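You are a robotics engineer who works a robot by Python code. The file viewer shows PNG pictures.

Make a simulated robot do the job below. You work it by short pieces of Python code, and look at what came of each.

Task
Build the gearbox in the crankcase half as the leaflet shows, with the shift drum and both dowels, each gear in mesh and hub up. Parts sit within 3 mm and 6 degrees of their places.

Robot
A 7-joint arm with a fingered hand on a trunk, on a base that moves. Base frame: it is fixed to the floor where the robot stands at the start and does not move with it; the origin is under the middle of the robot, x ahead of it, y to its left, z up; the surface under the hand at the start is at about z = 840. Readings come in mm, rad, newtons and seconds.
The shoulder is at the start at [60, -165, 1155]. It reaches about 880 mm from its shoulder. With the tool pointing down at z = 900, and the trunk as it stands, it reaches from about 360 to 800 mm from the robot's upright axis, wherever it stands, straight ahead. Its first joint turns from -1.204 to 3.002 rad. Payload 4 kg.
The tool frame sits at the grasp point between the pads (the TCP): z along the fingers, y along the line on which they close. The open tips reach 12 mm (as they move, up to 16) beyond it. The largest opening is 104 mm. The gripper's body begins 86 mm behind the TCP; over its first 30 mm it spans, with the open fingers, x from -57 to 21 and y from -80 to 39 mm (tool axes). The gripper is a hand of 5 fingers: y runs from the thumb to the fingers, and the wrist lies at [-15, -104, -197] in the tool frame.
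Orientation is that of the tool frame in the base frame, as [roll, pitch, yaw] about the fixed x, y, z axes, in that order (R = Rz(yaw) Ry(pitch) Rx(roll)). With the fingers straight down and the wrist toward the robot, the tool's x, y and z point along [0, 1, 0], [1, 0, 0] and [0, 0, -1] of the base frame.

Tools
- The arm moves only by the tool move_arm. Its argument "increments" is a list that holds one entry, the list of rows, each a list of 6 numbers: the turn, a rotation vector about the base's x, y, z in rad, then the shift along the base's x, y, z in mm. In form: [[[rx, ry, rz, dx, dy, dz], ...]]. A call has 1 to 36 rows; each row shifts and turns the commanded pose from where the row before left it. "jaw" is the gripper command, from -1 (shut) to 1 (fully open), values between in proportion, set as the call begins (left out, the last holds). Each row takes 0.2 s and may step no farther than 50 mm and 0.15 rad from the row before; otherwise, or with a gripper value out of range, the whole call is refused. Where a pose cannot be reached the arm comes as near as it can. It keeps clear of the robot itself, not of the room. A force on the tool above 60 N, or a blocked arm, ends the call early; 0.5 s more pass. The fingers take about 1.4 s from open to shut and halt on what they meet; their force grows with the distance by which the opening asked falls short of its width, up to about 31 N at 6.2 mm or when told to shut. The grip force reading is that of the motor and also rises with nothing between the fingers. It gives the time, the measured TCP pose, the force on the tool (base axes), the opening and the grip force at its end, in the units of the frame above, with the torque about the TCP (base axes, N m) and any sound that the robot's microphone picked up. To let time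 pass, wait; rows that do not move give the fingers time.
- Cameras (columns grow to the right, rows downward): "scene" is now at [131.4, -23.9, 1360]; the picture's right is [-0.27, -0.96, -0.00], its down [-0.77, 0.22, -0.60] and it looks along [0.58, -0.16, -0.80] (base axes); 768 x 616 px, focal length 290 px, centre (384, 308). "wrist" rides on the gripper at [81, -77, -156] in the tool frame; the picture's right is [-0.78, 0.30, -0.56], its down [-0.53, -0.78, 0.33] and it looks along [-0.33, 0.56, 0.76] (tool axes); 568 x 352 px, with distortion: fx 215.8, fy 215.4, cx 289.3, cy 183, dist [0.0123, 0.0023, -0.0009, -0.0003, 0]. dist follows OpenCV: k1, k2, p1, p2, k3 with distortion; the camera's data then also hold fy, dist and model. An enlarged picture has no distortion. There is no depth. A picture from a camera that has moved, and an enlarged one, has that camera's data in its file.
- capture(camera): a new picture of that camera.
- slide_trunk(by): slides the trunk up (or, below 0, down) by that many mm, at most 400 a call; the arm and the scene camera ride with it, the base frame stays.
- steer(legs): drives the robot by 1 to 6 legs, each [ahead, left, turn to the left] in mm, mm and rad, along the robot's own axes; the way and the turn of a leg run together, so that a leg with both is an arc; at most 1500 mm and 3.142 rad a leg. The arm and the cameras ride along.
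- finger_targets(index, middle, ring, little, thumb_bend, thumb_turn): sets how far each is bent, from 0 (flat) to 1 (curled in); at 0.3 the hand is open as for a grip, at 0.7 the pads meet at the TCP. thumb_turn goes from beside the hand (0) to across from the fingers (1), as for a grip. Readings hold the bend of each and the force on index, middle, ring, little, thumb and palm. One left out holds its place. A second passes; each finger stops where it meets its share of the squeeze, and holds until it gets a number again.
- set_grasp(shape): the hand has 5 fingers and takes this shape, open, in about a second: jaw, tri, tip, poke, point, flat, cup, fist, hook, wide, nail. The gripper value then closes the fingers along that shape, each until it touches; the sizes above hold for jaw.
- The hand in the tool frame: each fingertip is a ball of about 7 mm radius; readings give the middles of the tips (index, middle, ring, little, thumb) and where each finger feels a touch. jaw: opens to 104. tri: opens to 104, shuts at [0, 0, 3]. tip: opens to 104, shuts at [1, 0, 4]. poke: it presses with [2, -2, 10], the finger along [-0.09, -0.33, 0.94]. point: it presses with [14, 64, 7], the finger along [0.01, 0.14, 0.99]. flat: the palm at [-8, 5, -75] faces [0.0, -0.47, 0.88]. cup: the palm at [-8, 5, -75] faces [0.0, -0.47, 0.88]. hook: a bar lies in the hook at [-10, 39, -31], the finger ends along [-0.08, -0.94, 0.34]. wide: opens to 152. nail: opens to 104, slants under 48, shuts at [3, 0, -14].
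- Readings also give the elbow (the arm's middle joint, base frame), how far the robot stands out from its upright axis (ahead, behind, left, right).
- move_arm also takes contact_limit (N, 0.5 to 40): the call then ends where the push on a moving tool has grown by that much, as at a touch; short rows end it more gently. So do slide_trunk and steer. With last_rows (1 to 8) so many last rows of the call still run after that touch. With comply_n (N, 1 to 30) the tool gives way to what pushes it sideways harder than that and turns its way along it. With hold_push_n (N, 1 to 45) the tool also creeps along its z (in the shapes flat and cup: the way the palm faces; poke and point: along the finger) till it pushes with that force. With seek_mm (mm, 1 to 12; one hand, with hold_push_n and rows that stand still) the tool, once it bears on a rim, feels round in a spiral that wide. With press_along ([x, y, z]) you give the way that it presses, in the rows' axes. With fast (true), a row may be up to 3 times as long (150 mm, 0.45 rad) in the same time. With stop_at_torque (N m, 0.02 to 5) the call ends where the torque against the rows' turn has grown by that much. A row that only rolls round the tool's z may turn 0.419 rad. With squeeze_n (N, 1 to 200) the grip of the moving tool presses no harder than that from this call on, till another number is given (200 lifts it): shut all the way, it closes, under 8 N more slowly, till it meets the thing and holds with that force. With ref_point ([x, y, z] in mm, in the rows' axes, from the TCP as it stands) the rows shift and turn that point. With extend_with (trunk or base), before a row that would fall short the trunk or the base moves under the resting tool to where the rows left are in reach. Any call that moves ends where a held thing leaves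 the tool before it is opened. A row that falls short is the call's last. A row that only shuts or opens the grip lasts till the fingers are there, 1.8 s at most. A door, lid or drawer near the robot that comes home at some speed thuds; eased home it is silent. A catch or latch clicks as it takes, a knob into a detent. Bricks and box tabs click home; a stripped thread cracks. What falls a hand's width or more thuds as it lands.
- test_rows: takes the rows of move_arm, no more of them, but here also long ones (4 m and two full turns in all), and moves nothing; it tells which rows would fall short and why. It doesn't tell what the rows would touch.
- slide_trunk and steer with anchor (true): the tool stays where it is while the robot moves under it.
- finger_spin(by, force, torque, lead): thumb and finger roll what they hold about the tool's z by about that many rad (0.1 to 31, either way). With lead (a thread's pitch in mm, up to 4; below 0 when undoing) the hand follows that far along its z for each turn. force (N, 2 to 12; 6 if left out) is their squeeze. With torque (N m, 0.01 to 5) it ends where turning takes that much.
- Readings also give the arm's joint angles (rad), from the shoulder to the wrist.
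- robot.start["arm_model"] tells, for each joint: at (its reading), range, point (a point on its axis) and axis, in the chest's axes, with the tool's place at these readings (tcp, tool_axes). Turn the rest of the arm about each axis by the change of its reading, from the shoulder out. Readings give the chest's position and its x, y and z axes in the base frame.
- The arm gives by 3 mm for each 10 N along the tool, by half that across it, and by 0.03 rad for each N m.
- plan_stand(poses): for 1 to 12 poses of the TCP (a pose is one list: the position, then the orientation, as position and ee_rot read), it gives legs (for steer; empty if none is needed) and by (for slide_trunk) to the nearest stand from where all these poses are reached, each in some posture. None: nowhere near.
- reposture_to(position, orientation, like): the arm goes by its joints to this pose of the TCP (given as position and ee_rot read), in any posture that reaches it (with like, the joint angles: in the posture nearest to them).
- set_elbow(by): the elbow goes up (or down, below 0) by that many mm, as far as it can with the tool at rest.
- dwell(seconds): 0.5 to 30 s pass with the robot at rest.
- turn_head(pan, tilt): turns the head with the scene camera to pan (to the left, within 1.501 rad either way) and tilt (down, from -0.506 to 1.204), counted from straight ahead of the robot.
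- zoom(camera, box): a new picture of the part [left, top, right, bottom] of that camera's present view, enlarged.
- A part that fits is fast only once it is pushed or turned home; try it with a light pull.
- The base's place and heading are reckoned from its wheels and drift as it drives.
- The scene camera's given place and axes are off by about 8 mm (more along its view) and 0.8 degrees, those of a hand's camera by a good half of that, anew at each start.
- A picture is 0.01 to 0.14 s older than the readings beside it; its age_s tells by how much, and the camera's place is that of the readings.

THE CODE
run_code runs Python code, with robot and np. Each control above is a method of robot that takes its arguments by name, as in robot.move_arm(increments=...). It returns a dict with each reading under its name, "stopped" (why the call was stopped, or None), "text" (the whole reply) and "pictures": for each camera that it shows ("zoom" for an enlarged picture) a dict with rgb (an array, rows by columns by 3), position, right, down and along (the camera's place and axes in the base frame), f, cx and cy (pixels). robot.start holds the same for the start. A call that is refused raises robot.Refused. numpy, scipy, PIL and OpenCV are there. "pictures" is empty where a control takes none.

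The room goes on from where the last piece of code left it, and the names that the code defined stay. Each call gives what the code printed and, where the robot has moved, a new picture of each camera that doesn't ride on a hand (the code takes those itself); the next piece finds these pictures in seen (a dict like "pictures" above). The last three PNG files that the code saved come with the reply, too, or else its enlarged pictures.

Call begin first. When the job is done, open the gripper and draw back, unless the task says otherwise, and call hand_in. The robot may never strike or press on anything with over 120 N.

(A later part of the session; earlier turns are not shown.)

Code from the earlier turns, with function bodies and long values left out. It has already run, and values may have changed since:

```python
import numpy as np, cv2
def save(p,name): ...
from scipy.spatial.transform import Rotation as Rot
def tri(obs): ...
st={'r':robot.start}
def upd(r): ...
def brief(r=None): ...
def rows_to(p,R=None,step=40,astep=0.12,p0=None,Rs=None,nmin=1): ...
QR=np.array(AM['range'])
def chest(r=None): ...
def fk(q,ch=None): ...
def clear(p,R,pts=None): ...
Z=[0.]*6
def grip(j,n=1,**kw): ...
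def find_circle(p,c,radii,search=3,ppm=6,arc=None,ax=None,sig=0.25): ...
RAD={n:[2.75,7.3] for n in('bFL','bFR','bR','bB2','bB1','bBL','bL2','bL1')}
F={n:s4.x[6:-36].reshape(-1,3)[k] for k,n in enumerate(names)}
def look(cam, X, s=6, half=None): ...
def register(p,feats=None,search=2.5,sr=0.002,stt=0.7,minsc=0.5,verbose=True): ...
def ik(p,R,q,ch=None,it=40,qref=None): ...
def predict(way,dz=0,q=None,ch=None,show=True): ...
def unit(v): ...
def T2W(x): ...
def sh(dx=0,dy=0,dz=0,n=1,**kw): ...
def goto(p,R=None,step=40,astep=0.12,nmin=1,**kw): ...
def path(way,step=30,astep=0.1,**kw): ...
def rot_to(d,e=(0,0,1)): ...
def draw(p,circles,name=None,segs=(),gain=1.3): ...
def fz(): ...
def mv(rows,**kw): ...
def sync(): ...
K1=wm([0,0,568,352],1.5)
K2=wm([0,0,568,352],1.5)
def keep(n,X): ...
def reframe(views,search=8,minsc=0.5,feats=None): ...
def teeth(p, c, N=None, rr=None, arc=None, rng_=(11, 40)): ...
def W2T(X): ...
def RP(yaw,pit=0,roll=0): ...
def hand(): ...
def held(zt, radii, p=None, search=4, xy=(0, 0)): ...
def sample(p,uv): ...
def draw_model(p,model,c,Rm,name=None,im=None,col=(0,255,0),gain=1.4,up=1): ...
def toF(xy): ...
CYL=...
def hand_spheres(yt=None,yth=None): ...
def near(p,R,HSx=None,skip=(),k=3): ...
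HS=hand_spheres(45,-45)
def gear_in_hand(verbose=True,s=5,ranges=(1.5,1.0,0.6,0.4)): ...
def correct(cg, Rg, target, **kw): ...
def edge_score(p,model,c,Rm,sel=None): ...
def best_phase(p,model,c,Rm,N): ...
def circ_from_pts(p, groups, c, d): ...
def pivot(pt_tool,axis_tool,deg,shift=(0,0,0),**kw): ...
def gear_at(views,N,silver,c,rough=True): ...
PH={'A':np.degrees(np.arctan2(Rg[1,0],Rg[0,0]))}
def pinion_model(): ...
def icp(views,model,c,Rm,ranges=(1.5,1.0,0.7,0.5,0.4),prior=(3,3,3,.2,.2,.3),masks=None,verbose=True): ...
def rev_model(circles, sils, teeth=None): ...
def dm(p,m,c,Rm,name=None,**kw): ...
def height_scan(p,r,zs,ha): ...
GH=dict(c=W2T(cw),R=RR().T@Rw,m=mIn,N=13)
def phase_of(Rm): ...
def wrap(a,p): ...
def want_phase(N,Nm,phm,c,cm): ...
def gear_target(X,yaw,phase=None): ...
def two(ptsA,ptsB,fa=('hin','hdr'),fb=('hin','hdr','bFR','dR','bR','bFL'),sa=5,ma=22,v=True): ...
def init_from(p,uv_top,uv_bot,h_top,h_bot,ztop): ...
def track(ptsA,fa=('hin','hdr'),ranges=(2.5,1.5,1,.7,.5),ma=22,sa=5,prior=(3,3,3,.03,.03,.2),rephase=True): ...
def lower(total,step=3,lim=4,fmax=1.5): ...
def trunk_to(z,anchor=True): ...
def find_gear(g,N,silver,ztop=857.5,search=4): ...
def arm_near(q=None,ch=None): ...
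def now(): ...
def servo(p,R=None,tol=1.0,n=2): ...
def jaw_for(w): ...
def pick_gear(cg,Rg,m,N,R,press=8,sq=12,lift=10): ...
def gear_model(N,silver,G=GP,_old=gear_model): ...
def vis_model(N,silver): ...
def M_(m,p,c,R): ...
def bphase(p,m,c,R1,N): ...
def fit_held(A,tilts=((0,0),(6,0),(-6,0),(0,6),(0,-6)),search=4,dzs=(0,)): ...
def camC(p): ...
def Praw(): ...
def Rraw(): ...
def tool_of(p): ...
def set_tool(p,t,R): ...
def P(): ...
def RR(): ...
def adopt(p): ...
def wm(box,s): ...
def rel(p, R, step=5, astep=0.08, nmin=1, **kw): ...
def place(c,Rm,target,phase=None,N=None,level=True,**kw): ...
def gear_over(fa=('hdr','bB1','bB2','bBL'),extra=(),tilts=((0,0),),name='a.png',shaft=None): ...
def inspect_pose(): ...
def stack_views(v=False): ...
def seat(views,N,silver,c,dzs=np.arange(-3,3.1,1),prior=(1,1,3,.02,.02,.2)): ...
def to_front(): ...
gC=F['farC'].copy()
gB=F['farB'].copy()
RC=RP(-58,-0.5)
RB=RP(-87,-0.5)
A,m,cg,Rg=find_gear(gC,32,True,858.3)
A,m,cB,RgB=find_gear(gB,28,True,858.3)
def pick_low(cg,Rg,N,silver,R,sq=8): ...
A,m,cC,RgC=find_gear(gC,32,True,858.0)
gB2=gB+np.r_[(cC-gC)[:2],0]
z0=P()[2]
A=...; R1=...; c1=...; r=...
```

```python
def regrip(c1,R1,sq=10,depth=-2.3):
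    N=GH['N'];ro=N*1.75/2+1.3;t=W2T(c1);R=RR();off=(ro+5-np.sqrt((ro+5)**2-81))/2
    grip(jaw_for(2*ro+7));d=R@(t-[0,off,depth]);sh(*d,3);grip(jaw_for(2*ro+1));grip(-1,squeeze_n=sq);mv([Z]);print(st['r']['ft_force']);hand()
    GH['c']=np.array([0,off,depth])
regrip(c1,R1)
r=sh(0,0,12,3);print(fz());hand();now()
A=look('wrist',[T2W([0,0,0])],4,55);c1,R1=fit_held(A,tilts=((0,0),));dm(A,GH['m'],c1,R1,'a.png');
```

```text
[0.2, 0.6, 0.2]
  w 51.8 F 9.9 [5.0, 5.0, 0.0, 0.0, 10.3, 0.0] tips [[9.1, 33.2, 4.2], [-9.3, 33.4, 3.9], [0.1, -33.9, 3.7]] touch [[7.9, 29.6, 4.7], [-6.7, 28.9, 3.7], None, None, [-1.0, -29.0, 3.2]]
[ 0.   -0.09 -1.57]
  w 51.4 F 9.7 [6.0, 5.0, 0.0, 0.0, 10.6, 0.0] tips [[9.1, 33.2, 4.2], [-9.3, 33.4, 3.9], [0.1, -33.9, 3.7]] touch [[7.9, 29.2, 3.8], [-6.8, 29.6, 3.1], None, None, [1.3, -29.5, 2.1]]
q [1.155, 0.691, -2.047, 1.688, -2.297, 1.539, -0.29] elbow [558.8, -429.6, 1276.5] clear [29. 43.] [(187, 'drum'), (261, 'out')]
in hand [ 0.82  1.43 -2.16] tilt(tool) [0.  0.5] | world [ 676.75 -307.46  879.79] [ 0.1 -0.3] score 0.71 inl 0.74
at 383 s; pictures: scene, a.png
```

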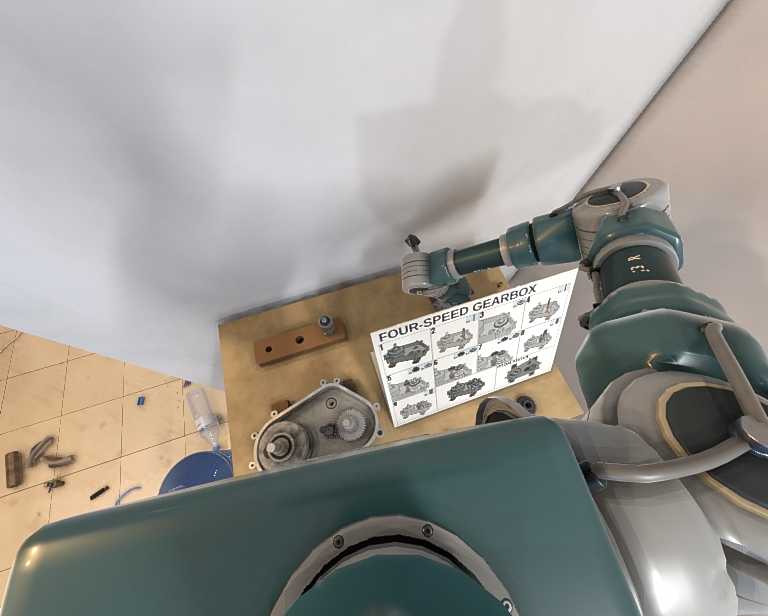

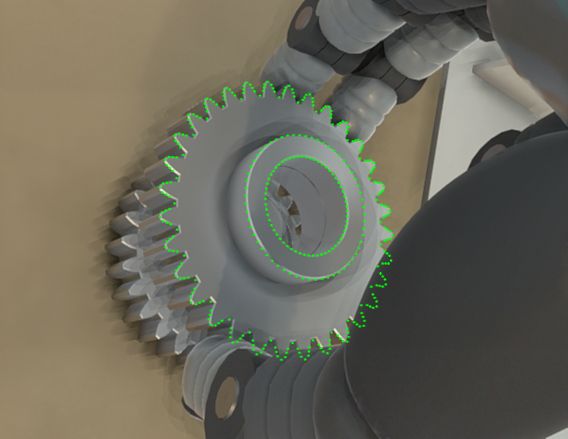

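```python
def check_hand(name=None):
    A=look('wrist',[T2W([0,0,0])],4,48);c1,R1=fit_held(A,tilts=((0,0),),search=3)
    if name: dm(A,GH['m'],c1,R1,name)
    return c1,R1
sync();way=[([680,-305,1040],RB),([685,-170,1070],RP(-65)),([670,-60,1070],RP(-50)),([655,15,1070],RP(-35))];predict(way)
r=path(way,step=18,astep=0.07);mv([Z]);now();hand();check_hand('a.png');
```

```text
to [ 680 -305 1040] err 0.0 q [ 1.45  0.86 -1.94  2.03 -2.1   1.81 -0.36] elbow [ 547. -474. 1359.] min clear leaf,wall [41. 36.]
  to [ 685 -170 1070] err 0.0 q [ 1.48  0.54 -1.9   2.07 -2.09  1.88 -0.43] elbow [ 612. -388. 1362.] min clear leaf,wall [60. 37.]
  to [ 670  -60 1070] err 0.0 q [ 1.46  0.25 -1.88  2.   -2.1   1.89 -0.47] elbow [ 644. -294. 1353.] min clear leaf,wall [89. 53.]
  to [ 655   15 1070] err 0.0 q [ 1.47  0.07 -1.89  1.95 -2.15  1.85 -0.6 ] elbow [ 650. -233. 1355.] min clear leaf,wall [95. 79.]
q [1.571, 0.017, -1.997, 1.944, -2.065, 1.738, -0.527] elbow [653.3, -213.2, 1393.0] clear [107.  82.] [(253, 'in'), (255, 'cshaft')]
  w 51.4 F 9.8 [5.9, 5.2, 0.0, 0.0, 10.7, 0.1] tips [[9.1, 33.2, 4.2], [-9.3, 33.4, 3.9], [0.1, -33.9, 3.7]] touch [[6.8, 28.3, 4.5], [-7.1, 29.1, 4.5], None, None, [-0.2, -28.1, 3.4]]
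in hand [ 0.65  1.59 -1.75] tilt(tool) [0.5 0.5] | world [ 655.83   15.18 1071.22] [0.9 0.5] score 0.68 inl 0.72
at 390 s; pictures: scene, a.png
```

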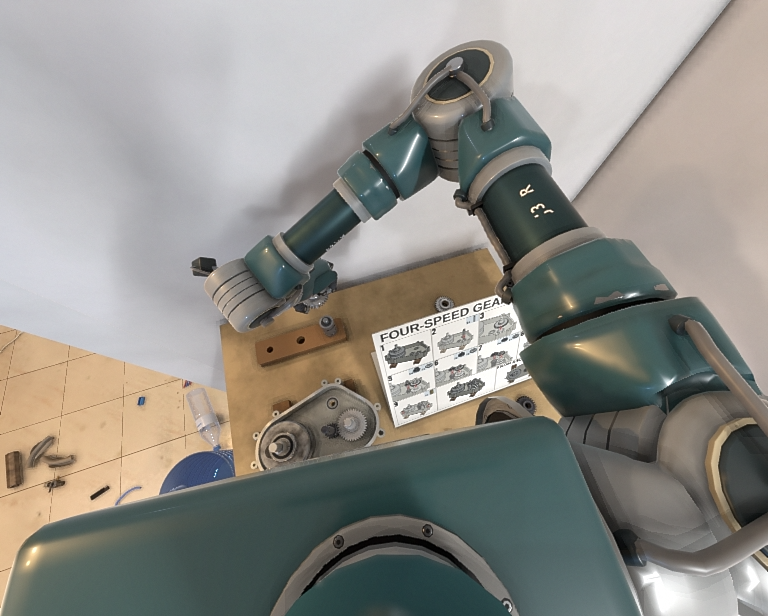

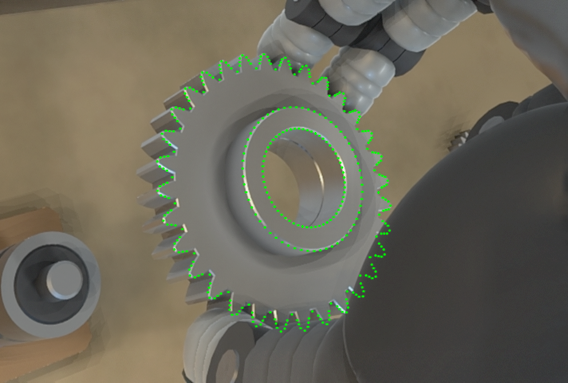

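```python
def to_back(zc=1270):
    x,y,h=st['r']['robot x, y, heading']
    r=upd(robot.steer(legs=[[12-x,-66-y,-h]]));sync();print(r['stopped'],r['robot x, y, heading'],P())
    upd(robot.turn_head(pan=0.05,tilt=1.0));trunk_to(zc);now()
to_back()
goto([440,0,1075],RP(5),step=15,astep=0.08);mv([Z])
A=look('wrist',[F[n] for n in('hin','hdr','bBL','bB1','bB2','bFL','dL','bL2')],3,15);reframe([A],feats=['hdr','bBL','bB1','bB2','bFL','dL','bL2','bL1']);draw(A,[(F[n],RAD[n][0]) for n in RAD]+[(F['sout'],6),(F['sin'],5)],'b.png')
check_hand();
A=look('wrist',[F['hin'],F['hdr'],F['hin']+[0,0,112]],6,22);Ar=register(A,('hdr','bB1','bB2'),minsc=0.55)
m,cg,Rg=seat([Ar],17,False,F['hin']+[0,0,27.8],dzs=[0],prior=(1,1,.3,.01,.01,.2));print(cg-F['hin'],PH['dk1']);dm(Ar,m,cg,Rg,'a.png',gain=1.8);
```

```text
None [17.6, -66.6, -0.001] [ 420.     8.3 1069.3]
trunk None [20.4, -68.7, 1269.8] [ 421.7   10.3 1070.1]
q [1.787, 0.08, -1.745, 2.032, -1.813, 1.878, -0.623] elbow [409.4, -241.9, 1340.1] clear [ 76. 316.] [(222, 'cshaft'), (227, 'in')]
frame [-0.4  -0.79  0.18] n 7 res [0.  0.1 0.1 0.1 0.  0.1 0.1]
in hand [ 0.79  1.61 -1.65] tilt(tool) [0.9 0.6] | world [ 439.35   -0.44 1075.56] [0.7 0.9] score 0.73 inl 0.78
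   hdr [-0.04 -0.2 ] 0.87
  reg [ 0.19 -0.19  0.1 ] [-0.07 -0.07 -0.01] rms px 0.01
  fit c [407.34  33.66 917.22] tilt deg [-0.3 -0.2] phase 7.47 inl 151 / 250
[ 0.12 -0.37 27.82] 7.4334852390518815
at 399 s; pictures: scene, b.png, a.png
```

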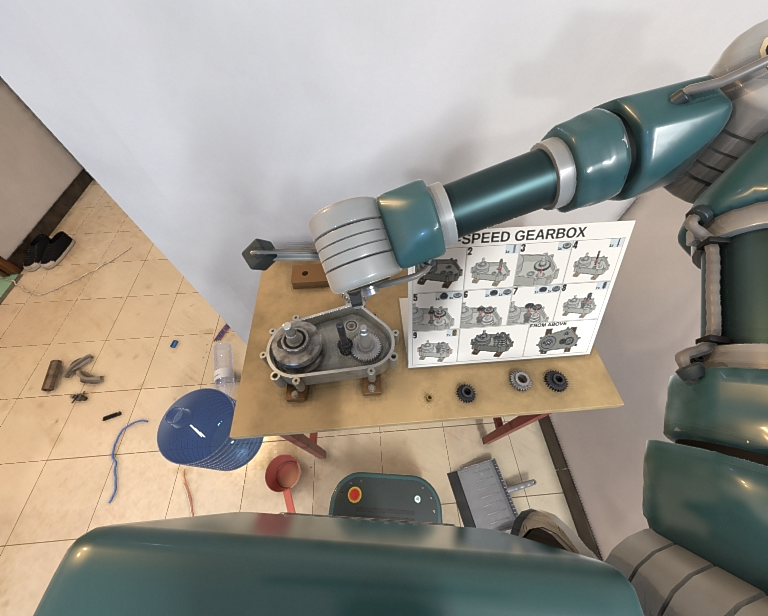

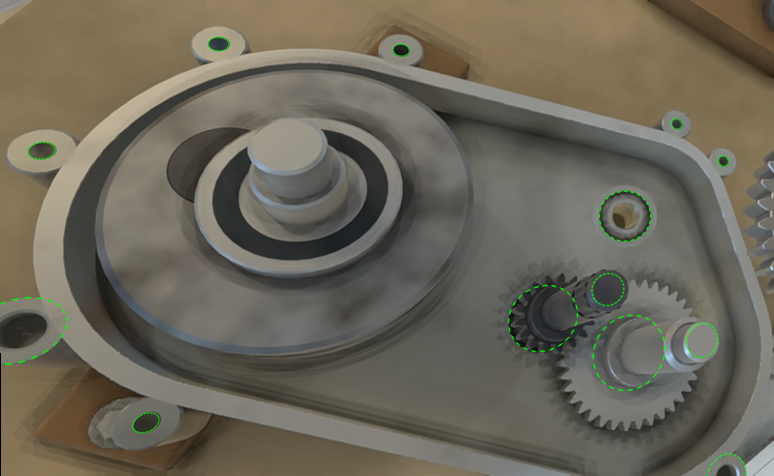

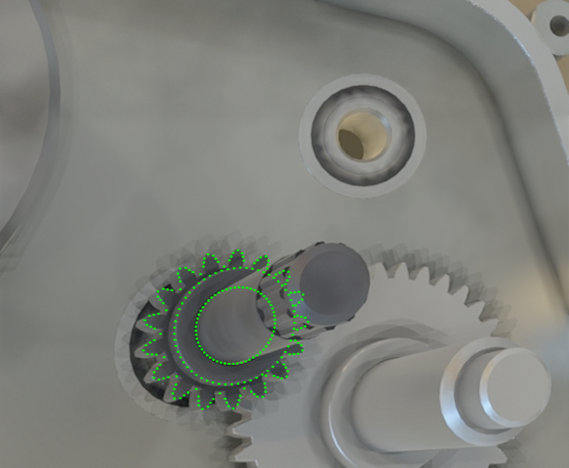

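```python
so_=F['sout'].copy();wp=want_phase(32,17,phase_of(Rg),F['hout'],cg)
for yaw in(-15,-4,8): 
    pr=gear_target([so_[0],so_[1],917.2],yaw,wp);print(round(phase_of(pr[1])-90,1),near(*pr,hand_spheres(37,-38),k=4))
p,R=gear_target([so_[0],so_[1],1040],-6,wp);predict([(p,R),gear_target([so_[0],so_[1],917],-6,wp)])
rel(p,R,step=12);mv([Z]);Ar,c1,R1=gear_over(extra=[F['bB2']]);print(c1-so_,wrap(phase_of(R1)-wp,11.25))
place(c1,R1,[so_[0],so_[1],1003],wp,32,step=8);mv([Z]);hand();Ar,c1,R1=gear_over(extra=[F['bB2']]);print(c1-so_,wrap(phase_of(R1)-wp,11.25))
```

```text
-20.5 [(4.8, 5, 'rim'), (7.4, 19, 'out'), (15.6, 12, 'in'), (21.9, 9, 'bFR')]
-9.3 [(5.6, 9, 'rim'), (7.4, 19, 'out'), (14.5, 9, 'bFR'), (22.9, 12, 'in')]
13.2 [(3.6, 9, 'rim'), (6.7, 9, 'bFR'), (7.4, 19, 'out'), (23.0, 19, 'in')]
  to [ 411.57   -8.78 1038.32] err 0.0 q [ 1.8   0.24 -1.88  2.26 -2.1   1.61 -0.91] elbow [ 405. -295. 1338.] min clear leaf,wall [ 64. 297.]
  to [411.57  -8.78 915.32] err 0.0 q [ 1.58  0.16 -2.12  2.13 -2.4   1.54 -0.79] elbow [ 416. -271. 1259.] min clear leaf,wall [ 36. 316.]
in hand [ 0.81  1.16 -1.77] tilt(tool) [1.7 0.5] | world [ 413.76   -7.41 1040.05] [-0.1  0.9] score 0.71 inl 0.72
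[ 0.5   0.87 58.87] -0.5735566575929596
  w 51.6 F 10.3 [5.6, 5.3, 0.0, 0.0, 10.7, 0.0] tips [[8.1, 32.3, 3.7], [-9.5, 32.7, 4.0], [-0.3, -33.9, 2.5]] touch [[6.1, 28.5, 3.7], [-7.0, 27.8, 3.8], None, None, [0.4, -28.9, 2.6]]
in hand [ 0.49  1.2  -1.68] tilt(tool) [0.4 0.6] | world [ 412.93   -9.19 1002.29] [ 0.  -1.3] score 0.68 inl 0.7
[-0.33 -0.91 21.11] -0.6683403685058593
at 403 s; pictures: scene, a.png
```

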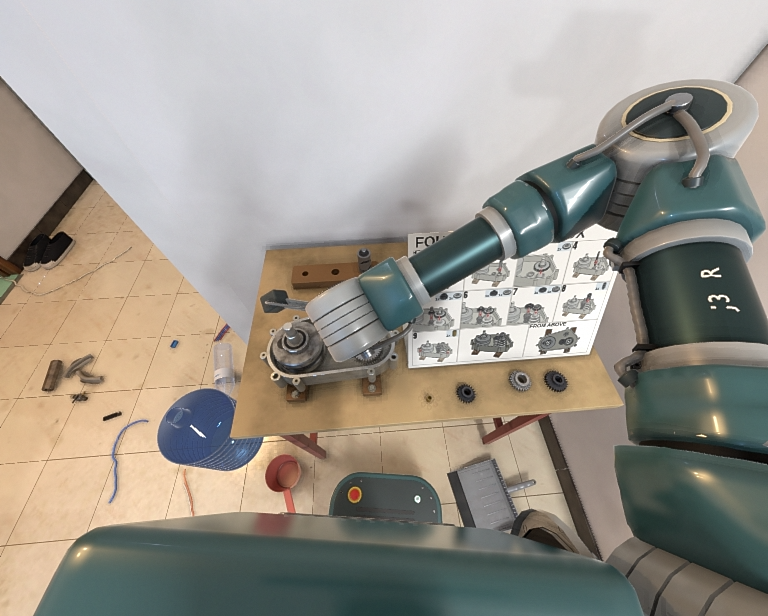

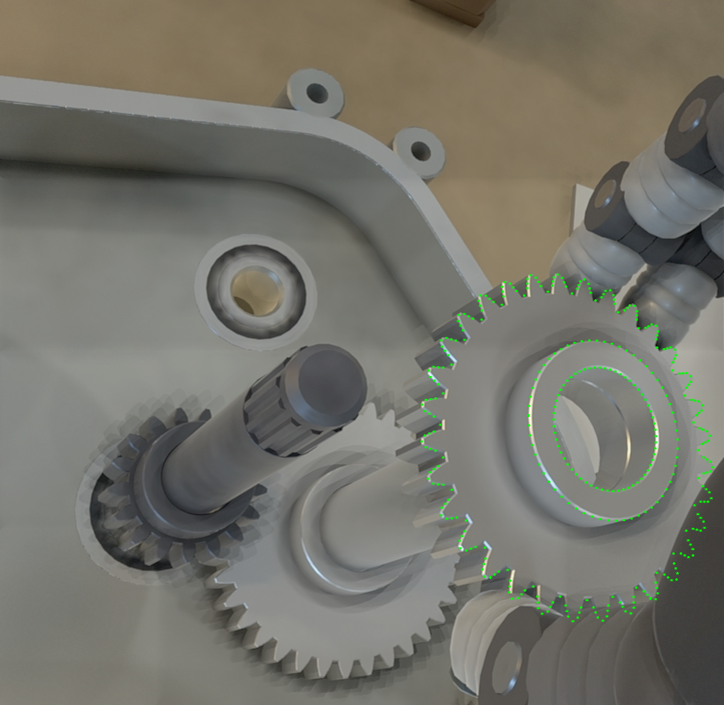

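```python
Q=Rot.from_rotvec(0.6*Rot.from_matrix(rot_to(R1[:,2])).as_rotvec()).as_matrix()
rel(np.array([so_[0],so_[1]-0.2,982])+Q@(P()-c1),Q@RR(),step=4,contact_limit=3);print(fz());hand()
Ar,c1,R1=gear_over(extra=[F['bB2']]);t_,sc=find_circle(Ar,so_*[1,1,0]+[0,0,982],[6],2);print(c1-so_,'top',t_-so_,sc,wrap(phase_of(R1)-wp,11.25))
```

```text
[ 0.03 -0.04 -2.08]
  w 51.5 F 10.2 [5.3, 5.1, 0.0, 0.0, 10.3, 0.0] tips [[8.5, 34.0, 3.4], [-9.5, 32.7, 4.0], [-0.3, -33.9, 2.5]] touch [[6.7, 29.0, 4.1], [-7.2, 29.6, 3.9], None, None, [0.2, -28.6, 2.6]]
in hand [ 0.56  1.35 -1.68] tilt(tool) [-0.   0.6] | world [413.74  -8.42 982.37] [ 0.  -1.3] score 0.72 inl 0.72
[ 0.48 -0.14  1.19] top [ 1.21 -1.75  0.82] 0.36122962832450867 0.4383207199510011
at 405 s; pictures: scene, a.png
```

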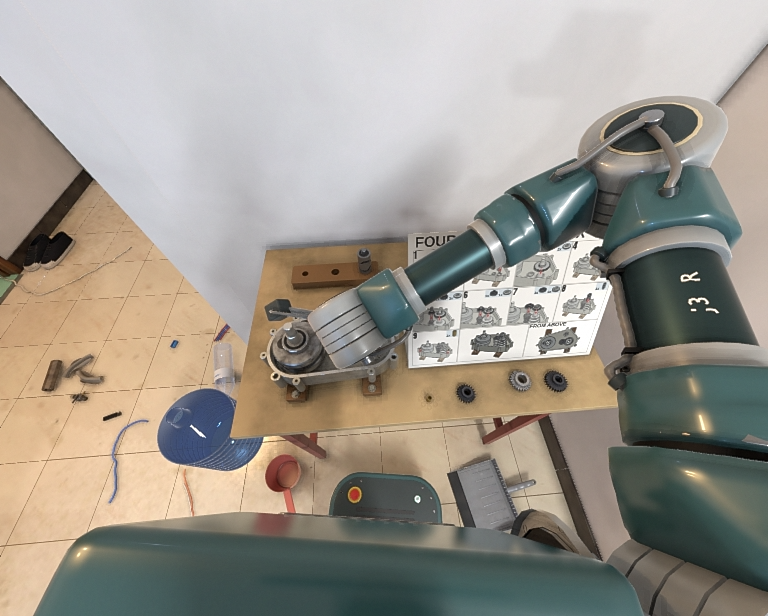

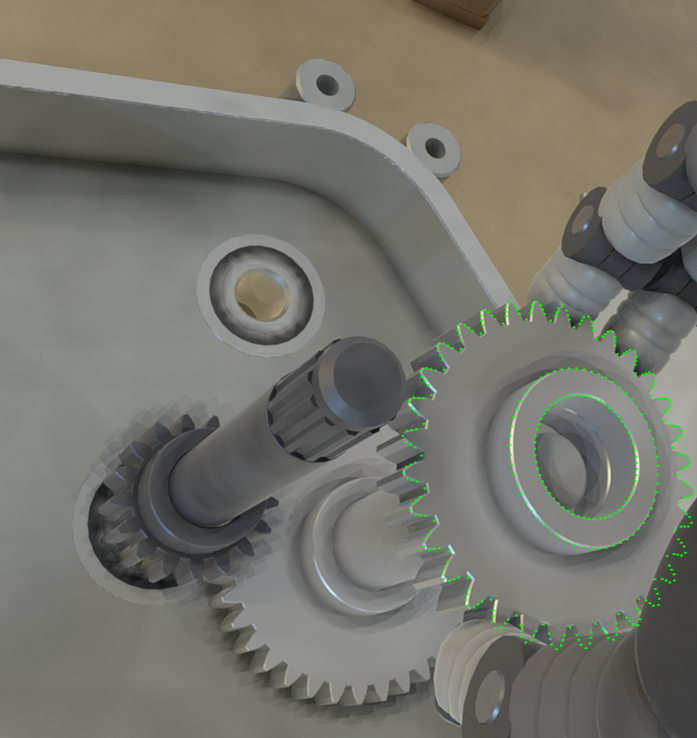

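```python
stopped=lower(12,4,4)
if not stopped: stopped=lower(39,13,4)
hand()
Ar,c1,R1=gear_over(extra=[F['bB2']]);print(c1-so_)
m,cd,Rd=seat([Ar],17,False,F['hin']+[0,0,27.8],dzs=[0],prior=(1,1,.3,.01,.01,.2));wp=want_phase(32,17,phase_of(Rd),c1,cd);print(np.linalg.norm((c1-cd)[:2]),wrap(phase_of(R1)-wp,11.25))
dm(Ar,m,cd,Rd,'a.png',im=dm(Ar,GH['m'],c1,R1,gain=1.7,up=1.4),up=1.4);
```

```text
[413.2  -8.5 976.3] [ 0.06  0.03 -1.67]
   [412.   -9.1 973.3] [-0.17 -0.07 -1.52]
   [411.8  -9.6 970.1] [-0.44  0.14 -1.74]
   [413.7  -8.5 956.1] [-0.02 -0.24 -2.03]
   [413.1  -9.8 943. ] [-0.32 -0.12 -1.6 ]
   [412.2  -8.9 929.9] [-0.03  0.18 -1.57]
  w 51.3 F 10.0 [5.2, 5.5, 0.0, 0.0, 10.6, 0.1] tips [[8.6, 32.5, 4.4], [-9.5, 32.7, 4.0], [-0.8, -33.6, 3.5]] touch [[5.3, 29.2, 3.5], [-6.4, 28.6, 4.2], None, None, [-0.9, -29.8, 2.9]]
in hand [ 0.33  1.36 -1.43] tilt(tool) [2.  1.1] | world [413.09  -8.3  931.96] [0.7 0.7] score 0.5 inl 0.45
[ -0.17  -0.02 -49.22]
  fit c [407.47  33.63 917.07] tilt deg [-0.  -0.5] phase 7.47 inl 99 / 220
42.30843990221746 0.060959238588267795
at 418 s; pictures: scene, a.png
```

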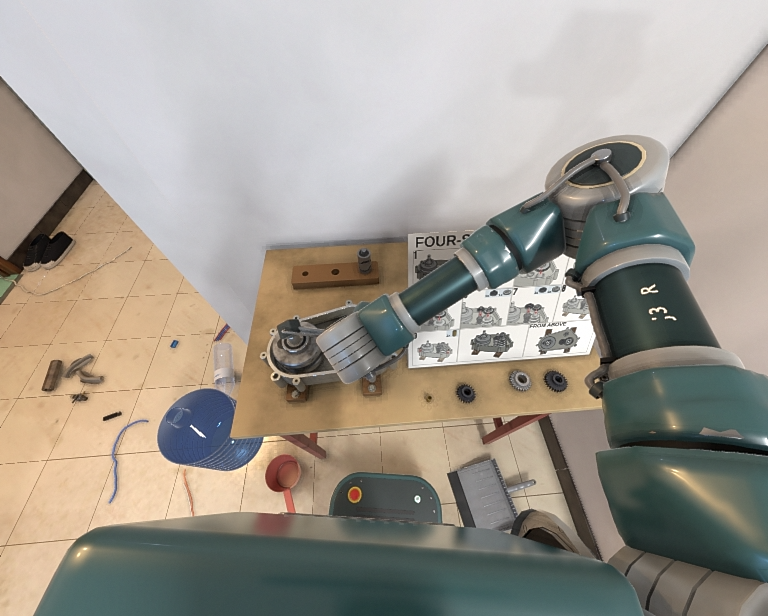

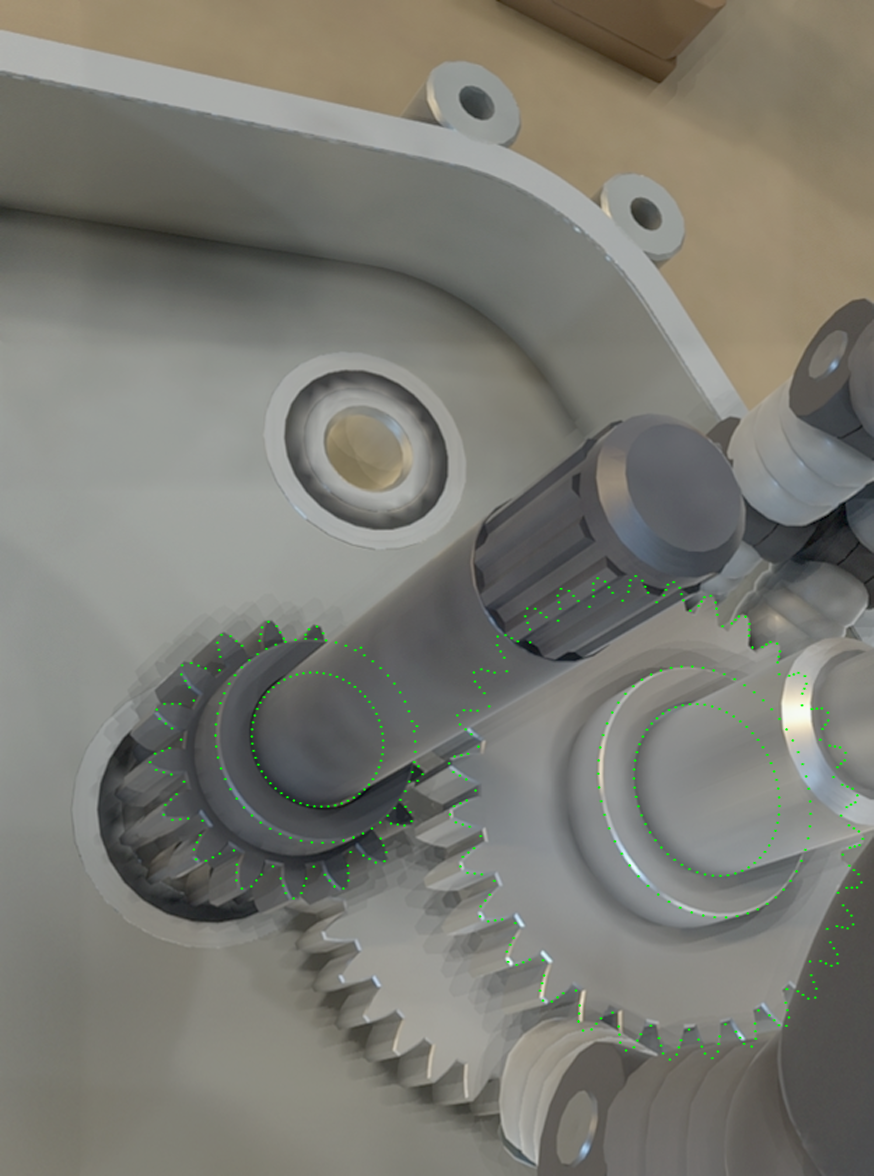

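```python
print(lower(18,4.5,3,0.5));hand()
Ar,c1,R1=gear_over(extra=[F['bB2']]);print(c1-F['hout'])
```

```text
[411.5  -9.5 926.7] [-0.06 -0.4  -1.27]
   [411.4  -8.4 921.6] [-0.63 -0.22 -1.3 ]
   [411.9  -9.  917.2] [-0.72 -0.06 -2.01]
STOP/SHORT: stopped in row 3: the force on the tool changed by as much as was asked; the commanded pose now lies on the row's line, as far along as the tool got 4.2 0.007
   [412.2 -10.3 915.9] [-0.11 -0.33  0.18]
True
  w 51.0 F 9.9 [5.6, 5.1, 0.0, 0.1, 10.5, 0.0] tips [[8.6, 33.4, 3.7], [-9.5, 32.7, 4.0], [-0.3, -33.3, 2.7]] touch [[8.1, 29.2, 3.8], [-5.9, 28.3, 3.8], None, None, [-0.1, -29.1, 2.7]]
in hand [ 0.76  1.45 -1.42] tilt(tool) [1.1 0.5] | world [413.29  -7.97 917.19] [-0.1 -0.2] score 0.47 inl 0.38
[ 0.45  0.49 27.79]
at 424 s; pictures: scene, a.png
```

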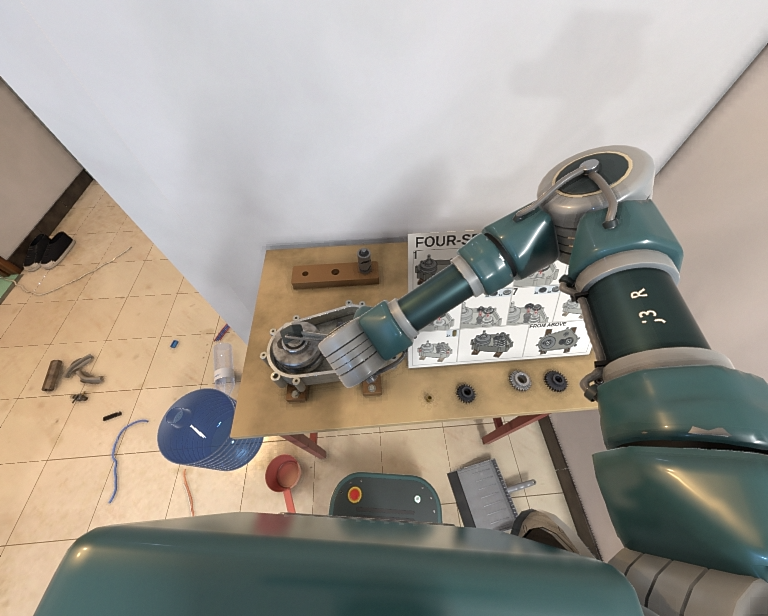

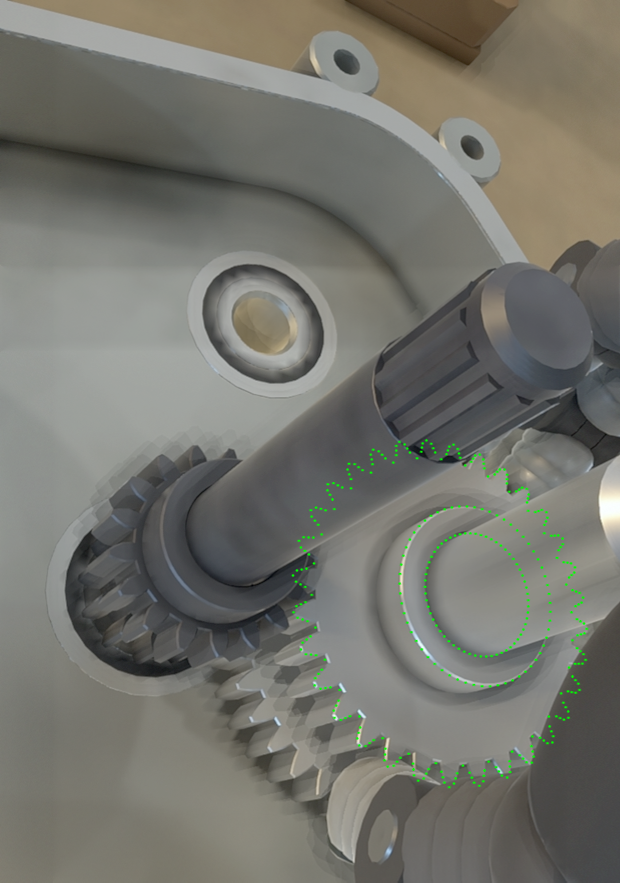

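```python
grip(jaw_for(64));print(st['r']['ft_force']);hand();sh(0,0,30,6,contact_limit=4);sh(0,0,85,6);sync();inspect_pose();Ar,Br=stack_views()
m,cg,Rg=seat([Ar,Br],32,True,F['hout']+[0,0,28]);print(cg-F['hout']);save(Br,'b.png');dm(Ar,m,cg,Rg,'a.png',gain=1.5)
g2,g4,g3=F['dk2'],F['sv4'],F['dk3'];print(g2,g4,g3)
c_,C_=chest()
for dx,dz in[(0,0),(0,120),(-80,0),(-80,100)]:
    print('dx,dz',dx,dz)
    predict([([380,-100,1090],RP(8)),([g2[0],g2[1],1000],RP(8)),([g2[0],g2[1],852],RP(8)),([g4[0],g4[1],870],RP(8)),([g3[0],g3[1],852],RP(8))],ch=(c_+[dx,0,dz],C_))
```

```text
[0.0, 0.2, 0.1]
  w 63.2 F 0.1 [0.0, 0.8, 0.1, 0.0, 0.1, 0.1] tips [[8.0, 39.4, 3.8], [-8.3, 38.8, 3.5], [-0.6, -39.6, 3.1]] touch [None, [-11.3, 54.8, -3.2], None, None, None]
  fit c [413.09  -8.28 916.77] tilt deg [-0.1 -0.1] phase 10.83 inl 494 / 752
[ 0.25  0.18 27.38]
[ 339.24 -226.98  858.06] [ 373.75 -347.97  857.46] [ 376.94 -425.89  857.67]
dx,dz 0 0
  to [ 380 -100 1090] err 14.4 q [ 2.57  0.32 -2.43  2.5  -2.02  0.79 -1.05] elbow [ 265. -326. 1536.] min clear leaf,wall [ 66. 274.]
  to [ 339.24 -226.98 1000.  ] err 59.0 q [ 2.13  1.17 -2.56  2.5  -2.44  0.93 -1.69] elbow [ 204. -542. 1330.] min clear leaf,wall [ 35. 343.]
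  to [ 339.24 -226.98  852.  ] err 30.3 q [-0.28  0.93 -0.37  2.39 -2.81  1.14 -2.39] elbow [  36. -501. 1062.] min clear leaf,wall [  5. 374.]
  to [ 373.75 -347.97  870.  ] err 0.0 q [-0.58  0.89  0.16  2.27 -2.54  0.96 -2.79] elbow [ -25. -497. 1080.] min clear leaf,wall [  4. 396.]
  to [ 376.94 -425.89  852.  ] err 0.0 q [-0.72  0.99  0.31  2.07 -2.3   0.75 -2.97] elbow [ -31. -519. 1119.] min clear leaf,wall [  1. 398.]
dx,dz 0 120
  to [ 380 -100 1090] err 0.0 q [ 1.74  0.57 -2.2   2.49 -2.56  1.36 -1.12] elbow [ 368. -403. 1428.] min clear leaf,wall [ 66. 274.]
  to [ 339.24 -226.98 1000.  ] err 43.9 q [ 1.77  1.   -2.56  2.46 -2.82  1.04 -1.35] elbow [ 268. -513. 1410.] min clear leaf,wall [ 72. 361.]
  to [ 339.24 -226.98  852.  ] err 91.8 q [ 1.21  1.02 -2.18  2.05 -2.82  0.77 -1.67] elbow [ 251. -514. 1310.] min clear leaf,wall [ -3. 377.]
  to [ 373.75 -347.97  870.  ] err 0.0 q [-0.43  0.95 -0.27  1.95 -2.81  0.62 -2.55] elbow [   8. -505. 1196.] min clear leaf,wall [ -8. 372.]
  to [ 376.94 -425.89  852.  ] err 0.0 q [-0.43  1.1  -0.31  1.76 -2.62  0.38 -2.61] elbow [  27. -533. 1236.] min clear leaf,wall [  1. 398.]
dx,dz -80 0
  to [ 380 -100 1090] err 0.0 q [ 1.93  0.71 -1.88  2.32 -2.08  1.29 -1.56] elbow [ 250. -441. 1358.] min clear leaf,wall [ 66. 274.]
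  to [ 339.24 -226.98 1000.  ] err 0.0 q [ 1.8   1.21 -2.13  2.48 -2.46  1.09 -1.75] elbow [ 131. -544. 1289.] min clear leaf,wall [ 81. 366.]
  to [ 339.24 -226.98  852.  ] err 24.3 q [-0.1   0.82 -0.43  2.23 -2.85  1.18 -2.45] elbow [ -10. -476. 1030.] min clear leaf,wall [ 17. 415.]
  to [ 373.75 -347.97  870.  ] err 0.0 q [-0.13  1.09 -0.26  2.07 -2.49  0.91 -2.6 ] elbow [  -6. -532. 1106.] min clear leaf,wall [  4. 396.]
  to [ 376.94 -425.89  852.  ] err 0.0 q [-0.23  1.24 -0.2   1.89 -2.28  0.66 -2.75] elbow [ -12. -552. 1152.] min clear leaf,wall [  1. 398.]
dx,dz -80 100
  to [ 380 -100 1090] err 0.0 q [ 1.77  0.65 -2.08  2.28 -2.41  1.2  -1.39] elbow [ 274. -424. 1414.] min clear leaf,wall [ 66. 274.]
  to [ 339.24 -226.98 1000.  ] err 0.0 q [ 1.63  1.06 -2.34  2.33 -2.86  0.98 -1.47] elbow [ 175. -522. 1365.] min clear leaf,wall [ 81. 366.]
  to [ 339.24 -226.98  852.  ] err 25.0 q [ 0.04  0.84 -0.7   1.94 -2.86  0.88 -2.39] elbow [  20. -477. 1132.] min clear leaf,wall [  6. 407.]
  to [ 373.75 -347.97  870.  ] err 0.0 q [-0.2   0.73 -0.16  1.83 -2.6   0.84 -2.93] elbow [ -34. -457. 1114.] min clear leaf,wall [  4. 396.]
  to [ 376.94 -425.89  852.  ] err 0.0 q [-0.16  0.96 -0.29  1.64 -2.35  0.58 -2.98] elbow [ -17. -508. 1169.] min clear leaf,wall [  1. 398.]
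at 430 s; pictures: scene, b.png, a.png
```

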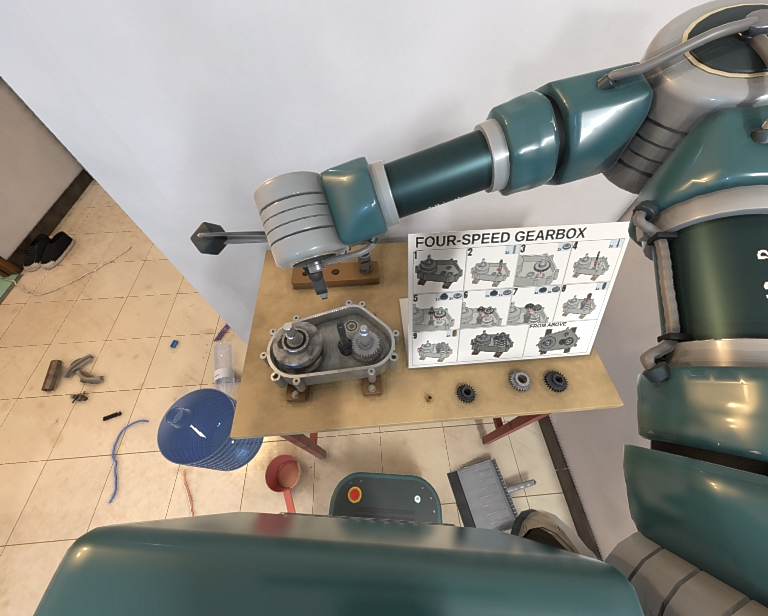

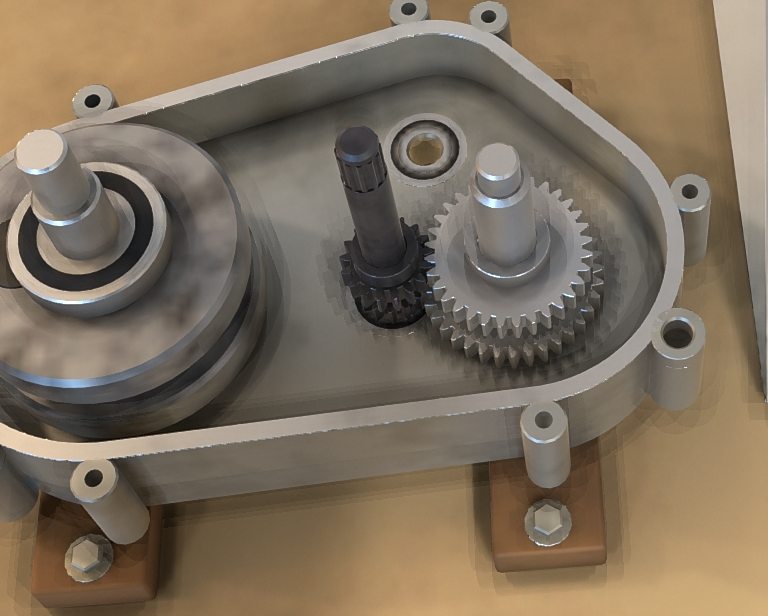

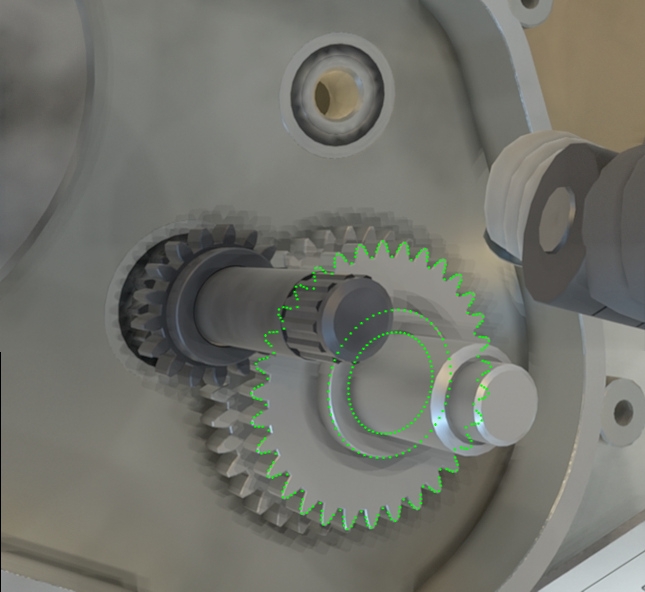

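```python
print('rear frame foot',tri([(K1,321,433),(K2,237,368)]),'bin',tri([(K1,428,444),(K2,339,412)]))
HSsave=HS.copy();HS=hand_spheres(31,-32)
def evalway(way,ch):
    q=np.array(st['r']['joint angles']);p0,Rs=P(),RR();q,_=ik(p0,Rs,q,ch);emax=0;cm=1e9;lim=9;ez=[]
    for p,R in way:
        for row in rows_to(p,R,30,0.12,p0,Rs):
            p0=p0+row[3:];Rs=Rot.from_rotvec(row[:3]).as_matrix()@Rs;q,e=ik(p0,Rs,q,ch,15);emax=max(emax,e);pp,Rr,pts,_=fk(q,ch);cm=min(cm,clear(pp,Rr,pts)[0]);lim=min(lim,np.minimum(q-QR[:,0],QR[:,1]-q).min());ez.append(pts[3])
    ez=np.array(ez);return round(emax,1),round(cm),round(lim,2),'elbow ymin',round(ez[:,1].min()),'zmin',round(ez[:,2].min())
for dx in(0,-70,-130):
  for dz in(0,-120):
    for yaw in(-25,-50,-70):
        R=RP(yaw);print(dx,dz,yaw,evalway([([400,-60,1090],R),([g2[0]+20,g2[1],1000],R),([g2[0],g2[1],852],R),([g4[0],g4[1],870],R),([g3[0],g3[1],852],R)],(c_+[dx,0,dz],C_)))
```

```text
rear frame foot (array([-559.5 , -362.83,   23.5 ]), [0.26, 0.26]) bin (array([-202.67, -633.46,  332.22]), [2.53, 2.53])
0 0 -25 (np.float64(40.0), 13, np.float64(0.0), 'elbow ymin', -572, 'zmin', 1234)
0 0 -50 (np.float64(19.7), 20, np.float64(0.01), 'elbow ymin', -559, 'zmin', 1254)
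0 0 -70 (np.float64(0.0), 28, np.float64(0.01), 'elbow ymin', -540, 'zmin', 1212)
0 -120 -25 (np.float64(54.6), -9, np.float64(0.0), 'elbow ymin', -572, 'zmin', 1080)
0 -120 -50 (np.float64(40.2), -3, np.float64(0.01), 'elbow ymin', -572, 'zmin', 1129)
0 -120 -70 (np.float64(0.0), 28, np.float64(0.01), 'elbow ymin', -566, 'zmin', 1170)
-70 0 -25 (np.float64(0.0), 14, np.float64(0.03), 'elbow ymin', -558, 'zmin', 1227)
-70 0 -50 (np.float64(0.0), 20, np.float64(0.07), 'elbow ymin', -538, 'zmin', 1227)
-70 0 -70 (np.float64(0.0), 28, np.float64(0.05), 'elbow ymin', -522, 'zmin', 1223)
-70 -120 -25 (np.float64(0.0), 14, np.float64(0.01), 'elbow ymin', -572, 'zmin', 1142)
-70 -120 -50 (np.float64(0.0), 20, np.float64(0.11), 'elbow ymin', -563, 'zmin', 1169)
-70 -120 -70 (np.float64(0.0), 28, np.float64(0.02), 'elbow ymin', -546, 'zmin', 1189)
-130 0 -25 (np.float64(0.0), 14, np.float64(0.18), 'elbow ymin', -542, 'zmin', 1233)
-130 0 -50 (np.float64(0.0), 20, np.float64(0.19), 'elbow ymin', -520, 'zmin', 1234)
-130 0 -70 (np.float64(0.0), 28, np.float64(0.09), 'elbow ymin', -502, 'zmin', 1229)
-130 -120 -25 (np.float64(0.0), 14, np.float64(0.21), 'elbow ymin', -563, 'zmin', 1162)
-130 -120 -50 (np.float64(0.0), 20, np.float64(0.16), 'elbow ymin', -545, 'zmin', 1182)
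-130 -120 -70 (np.float64(0.0), 28, np.float64(0.02), 'elbow ymin', -525, 'zmin', 1192)
at 430 s; pictures: none, as the robot has not moved
```

```python
sync();goto([500,20,1100],RP(-20))
r=upd(robot.steer(legs=[[-130,0,0]]));sync();print(r['stopped'],r['robot x, y, heading'],P())
upd(robot.turn_head(pan=-0.1,tilt=0.85))
goto([430,0,1100],RP(-20));mv([Z])
def reframe_wrist():
    A=look('wrist',[F[n] for n in('hdr','bBL','bB1','bB2','bFL','dL','bL2','bL1')],3,15);reframe([A],feats=['hdr','bBL','bB1','bB2','bFL','dL','bL2','bL1'])
reframe_wrist()
g2,g4,g3=F['dk2'].copy(),F['sv4'].copy(),F['dk3'].copy();RF=RP(-40,-0.5)
way=[([380,-100,1090],RF),([g2[0]+5,g2[1],1020],RF),([g2[0],g2[1],890],RF)];predict(way+[([g2[0],g2[1],852],RF),([g4[0],g4[1],868],RF)])
path(way,jaw=0.02);mv([Z]);now()
A,m,cg,Rg=find_gear(g2,21,False);dm(A,m,cg,Rg,'a.png',gain=1.7);print(W2T(cg))
```

```text
None [-108.2, -67.1, -0.002] [ 370.3   21.1 1099.8]
frame [-0.4  -0.32 -1.11] n 5 res [0.1 0.1 0.1 0.1 0.2]
  to [ 380 -100 1090] err 0.0 q [ 1.89  0.41 -1.86  2.   -1.88  1.72 -0.9 ] elbow [ 253. -352. 1364.] min clear leaf,wall [ 78. 319.]
  to [ 344.7  -228.26 1020.  ] err 0.0 q [ 1.84  0.81 -2.07  2.27 -2.16  1.6  -0.93] elbow [ 190. -466. 1326.] min clear leaf,wall [ 98. 385.]
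  to [ 339.7  -228.26  890.  ] err 0.0 q [ 1.56  0.71 -2.21  2.13 -2.46  1.48 -0.76] elbow [ 217. -442. 1255.] min clear leaf,wall [ 44. 430.]
  to [ 339.7  -228.26  852.  ] err 0.0 q [ 1.48  0.67 -2.24  2.05 -2.53  1.44 -0.72] elbow [ 222. -432. 1233.] min clear leaf,wall [ 27. 434.]
  to [ 374.22 -349.25  868.  ] err 0.0 q [ 1.62  0.97 -2.33  1.98 -2.57  1.18 -0.98] elbow [ 153. -505. 1266.] min clear leaf,wall [ 18. 415.]
q [1.564, 0.702, -2.206, 2.131, -2.457, 1.497, -0.749] elbow [215.3, -440.7, 1257.4] clear [ 47. 436.] [(194, 'out'), (215, 'in')]
  fit c [ 339.65 -229.16  849.55] tilt deg [-0.  -0.1] phase 8.4 inl 257 / 288
[-0.93  0.41 41.6 ]
at 441 s; pictures: scene, a.png
```

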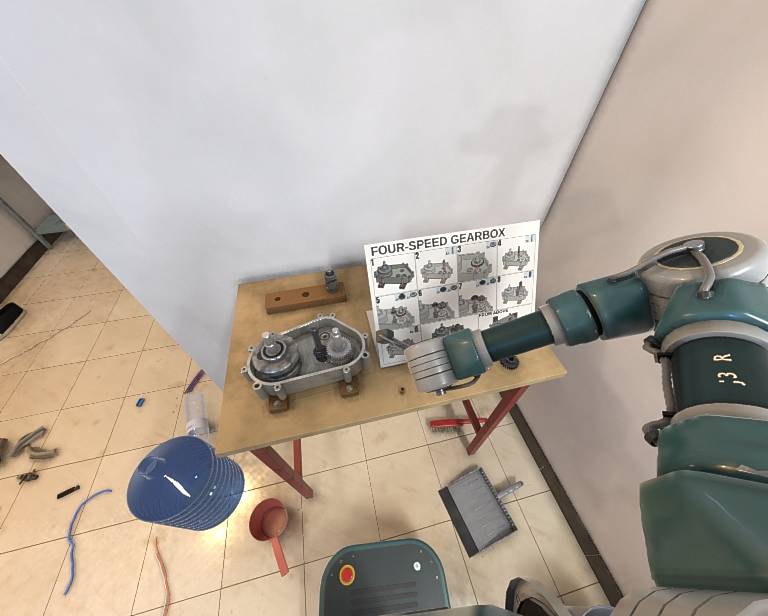

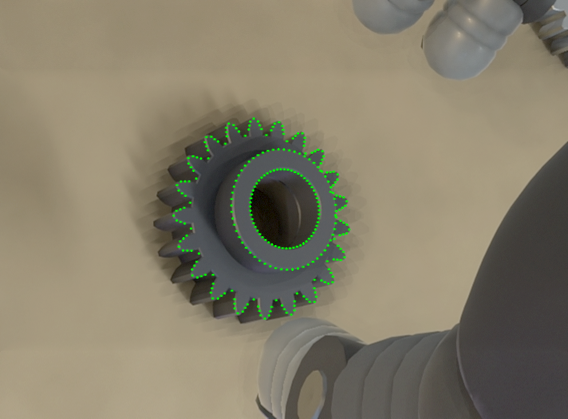

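```python
def onto(ped,R,top):
    # carry the lightly held gear onto a support and regrip
    sync();z0=P()[2];zt=top+10+GH['c'][2]+7
    r=sh(0,0,zt-z0,max(3,int((zt-z0)/12)));hand()
    if r['stopped'] or st['r']['gripper_force']<3: print('LOST');return
    c1,R1=check_hand()
    p=np.r_[ped[:2],0]-R@GH['c'];p[2]=zt;r=goto(p,R,step=18,astep=0.08);now()
    if r['stopped']: return
    r=sh(0,0,-12,8,contact_limit=1.8);print(P(),st['r']['ft_force']);hand()
    return check_hand('b.png')
g4b=g4+np.r_[(cg-g2)[:2],0]
pick_low(cg,Rg,21,False,RF,sq=7)
o=onto(g4b,RF,858)
if o is not None and abs(o[0][2]-868)<2 and np.linalg.norm((o[0]-g4b)[:2])<4:
    regrip(*o,sq=9);sh(0,0,15,3);print(fz());hand();check_hand('a.png')
```

```text
STOP/SHORT: stopped in row 7: the force on the tool changed by as much as was asked; the commanded pose now lies on the row's line, as far along as the tool got 6.6 0.005
touch [ 339.2 -228.7  853. ] [0.0, 0.0, -0.2]
  w 34.1 F 7.5 [2.9, 3.6, 0.0, 0.0, 6.5, 0.0] tips [[9.1, 23.6, 4.7], [-9.2, 23.0, 4.8], [-0.3, -25.9, 2.9]] touch [[5.5, 19.1, 3.3], [-6.9, 17.4, 4.2], None, None, [-1.6, -21.0, 3.3]]
STOP/SHORT: stopped in row 3: the held thing left the tool; the commanded pose is now the measured one 2.8 0.002
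  w 18.7 F 0.0 [0.0, 0.1, 0.0, 0.1, 0.0, 0.1] tips [[7.8, 16.2, 3.5], [-9.0, 14.2, 4.2], [-0.6, -16.3, 3.2]] touch [None, None, None, None, None]
LOST
at 448 s; pictures: scene
```

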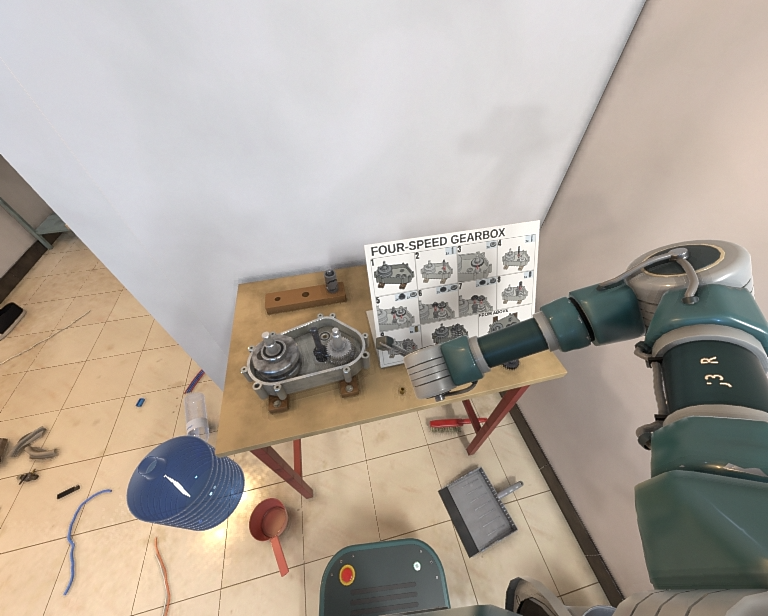

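```python
grip(0.02);sh(0,0,10,2);mv([Z]);brief();A=look('wrist',[g2],4,55);save(A,'a.png')
```

```text
stopped: None | time=450.8 position=[338.0, -227.6, 882.8] ee_rot=[3.128, 0.004, 0.878] ft_force=[0.1, 1.0, 0.9] ft_torque=[0.01, 0.01, -0.01] grip_width=52.0 gripper_force=0.0 finger forces=[0.0, 0.0, 0.0, 0.0, 0.0, 0.0]
at 451 s; pictures: scene, a.png
```

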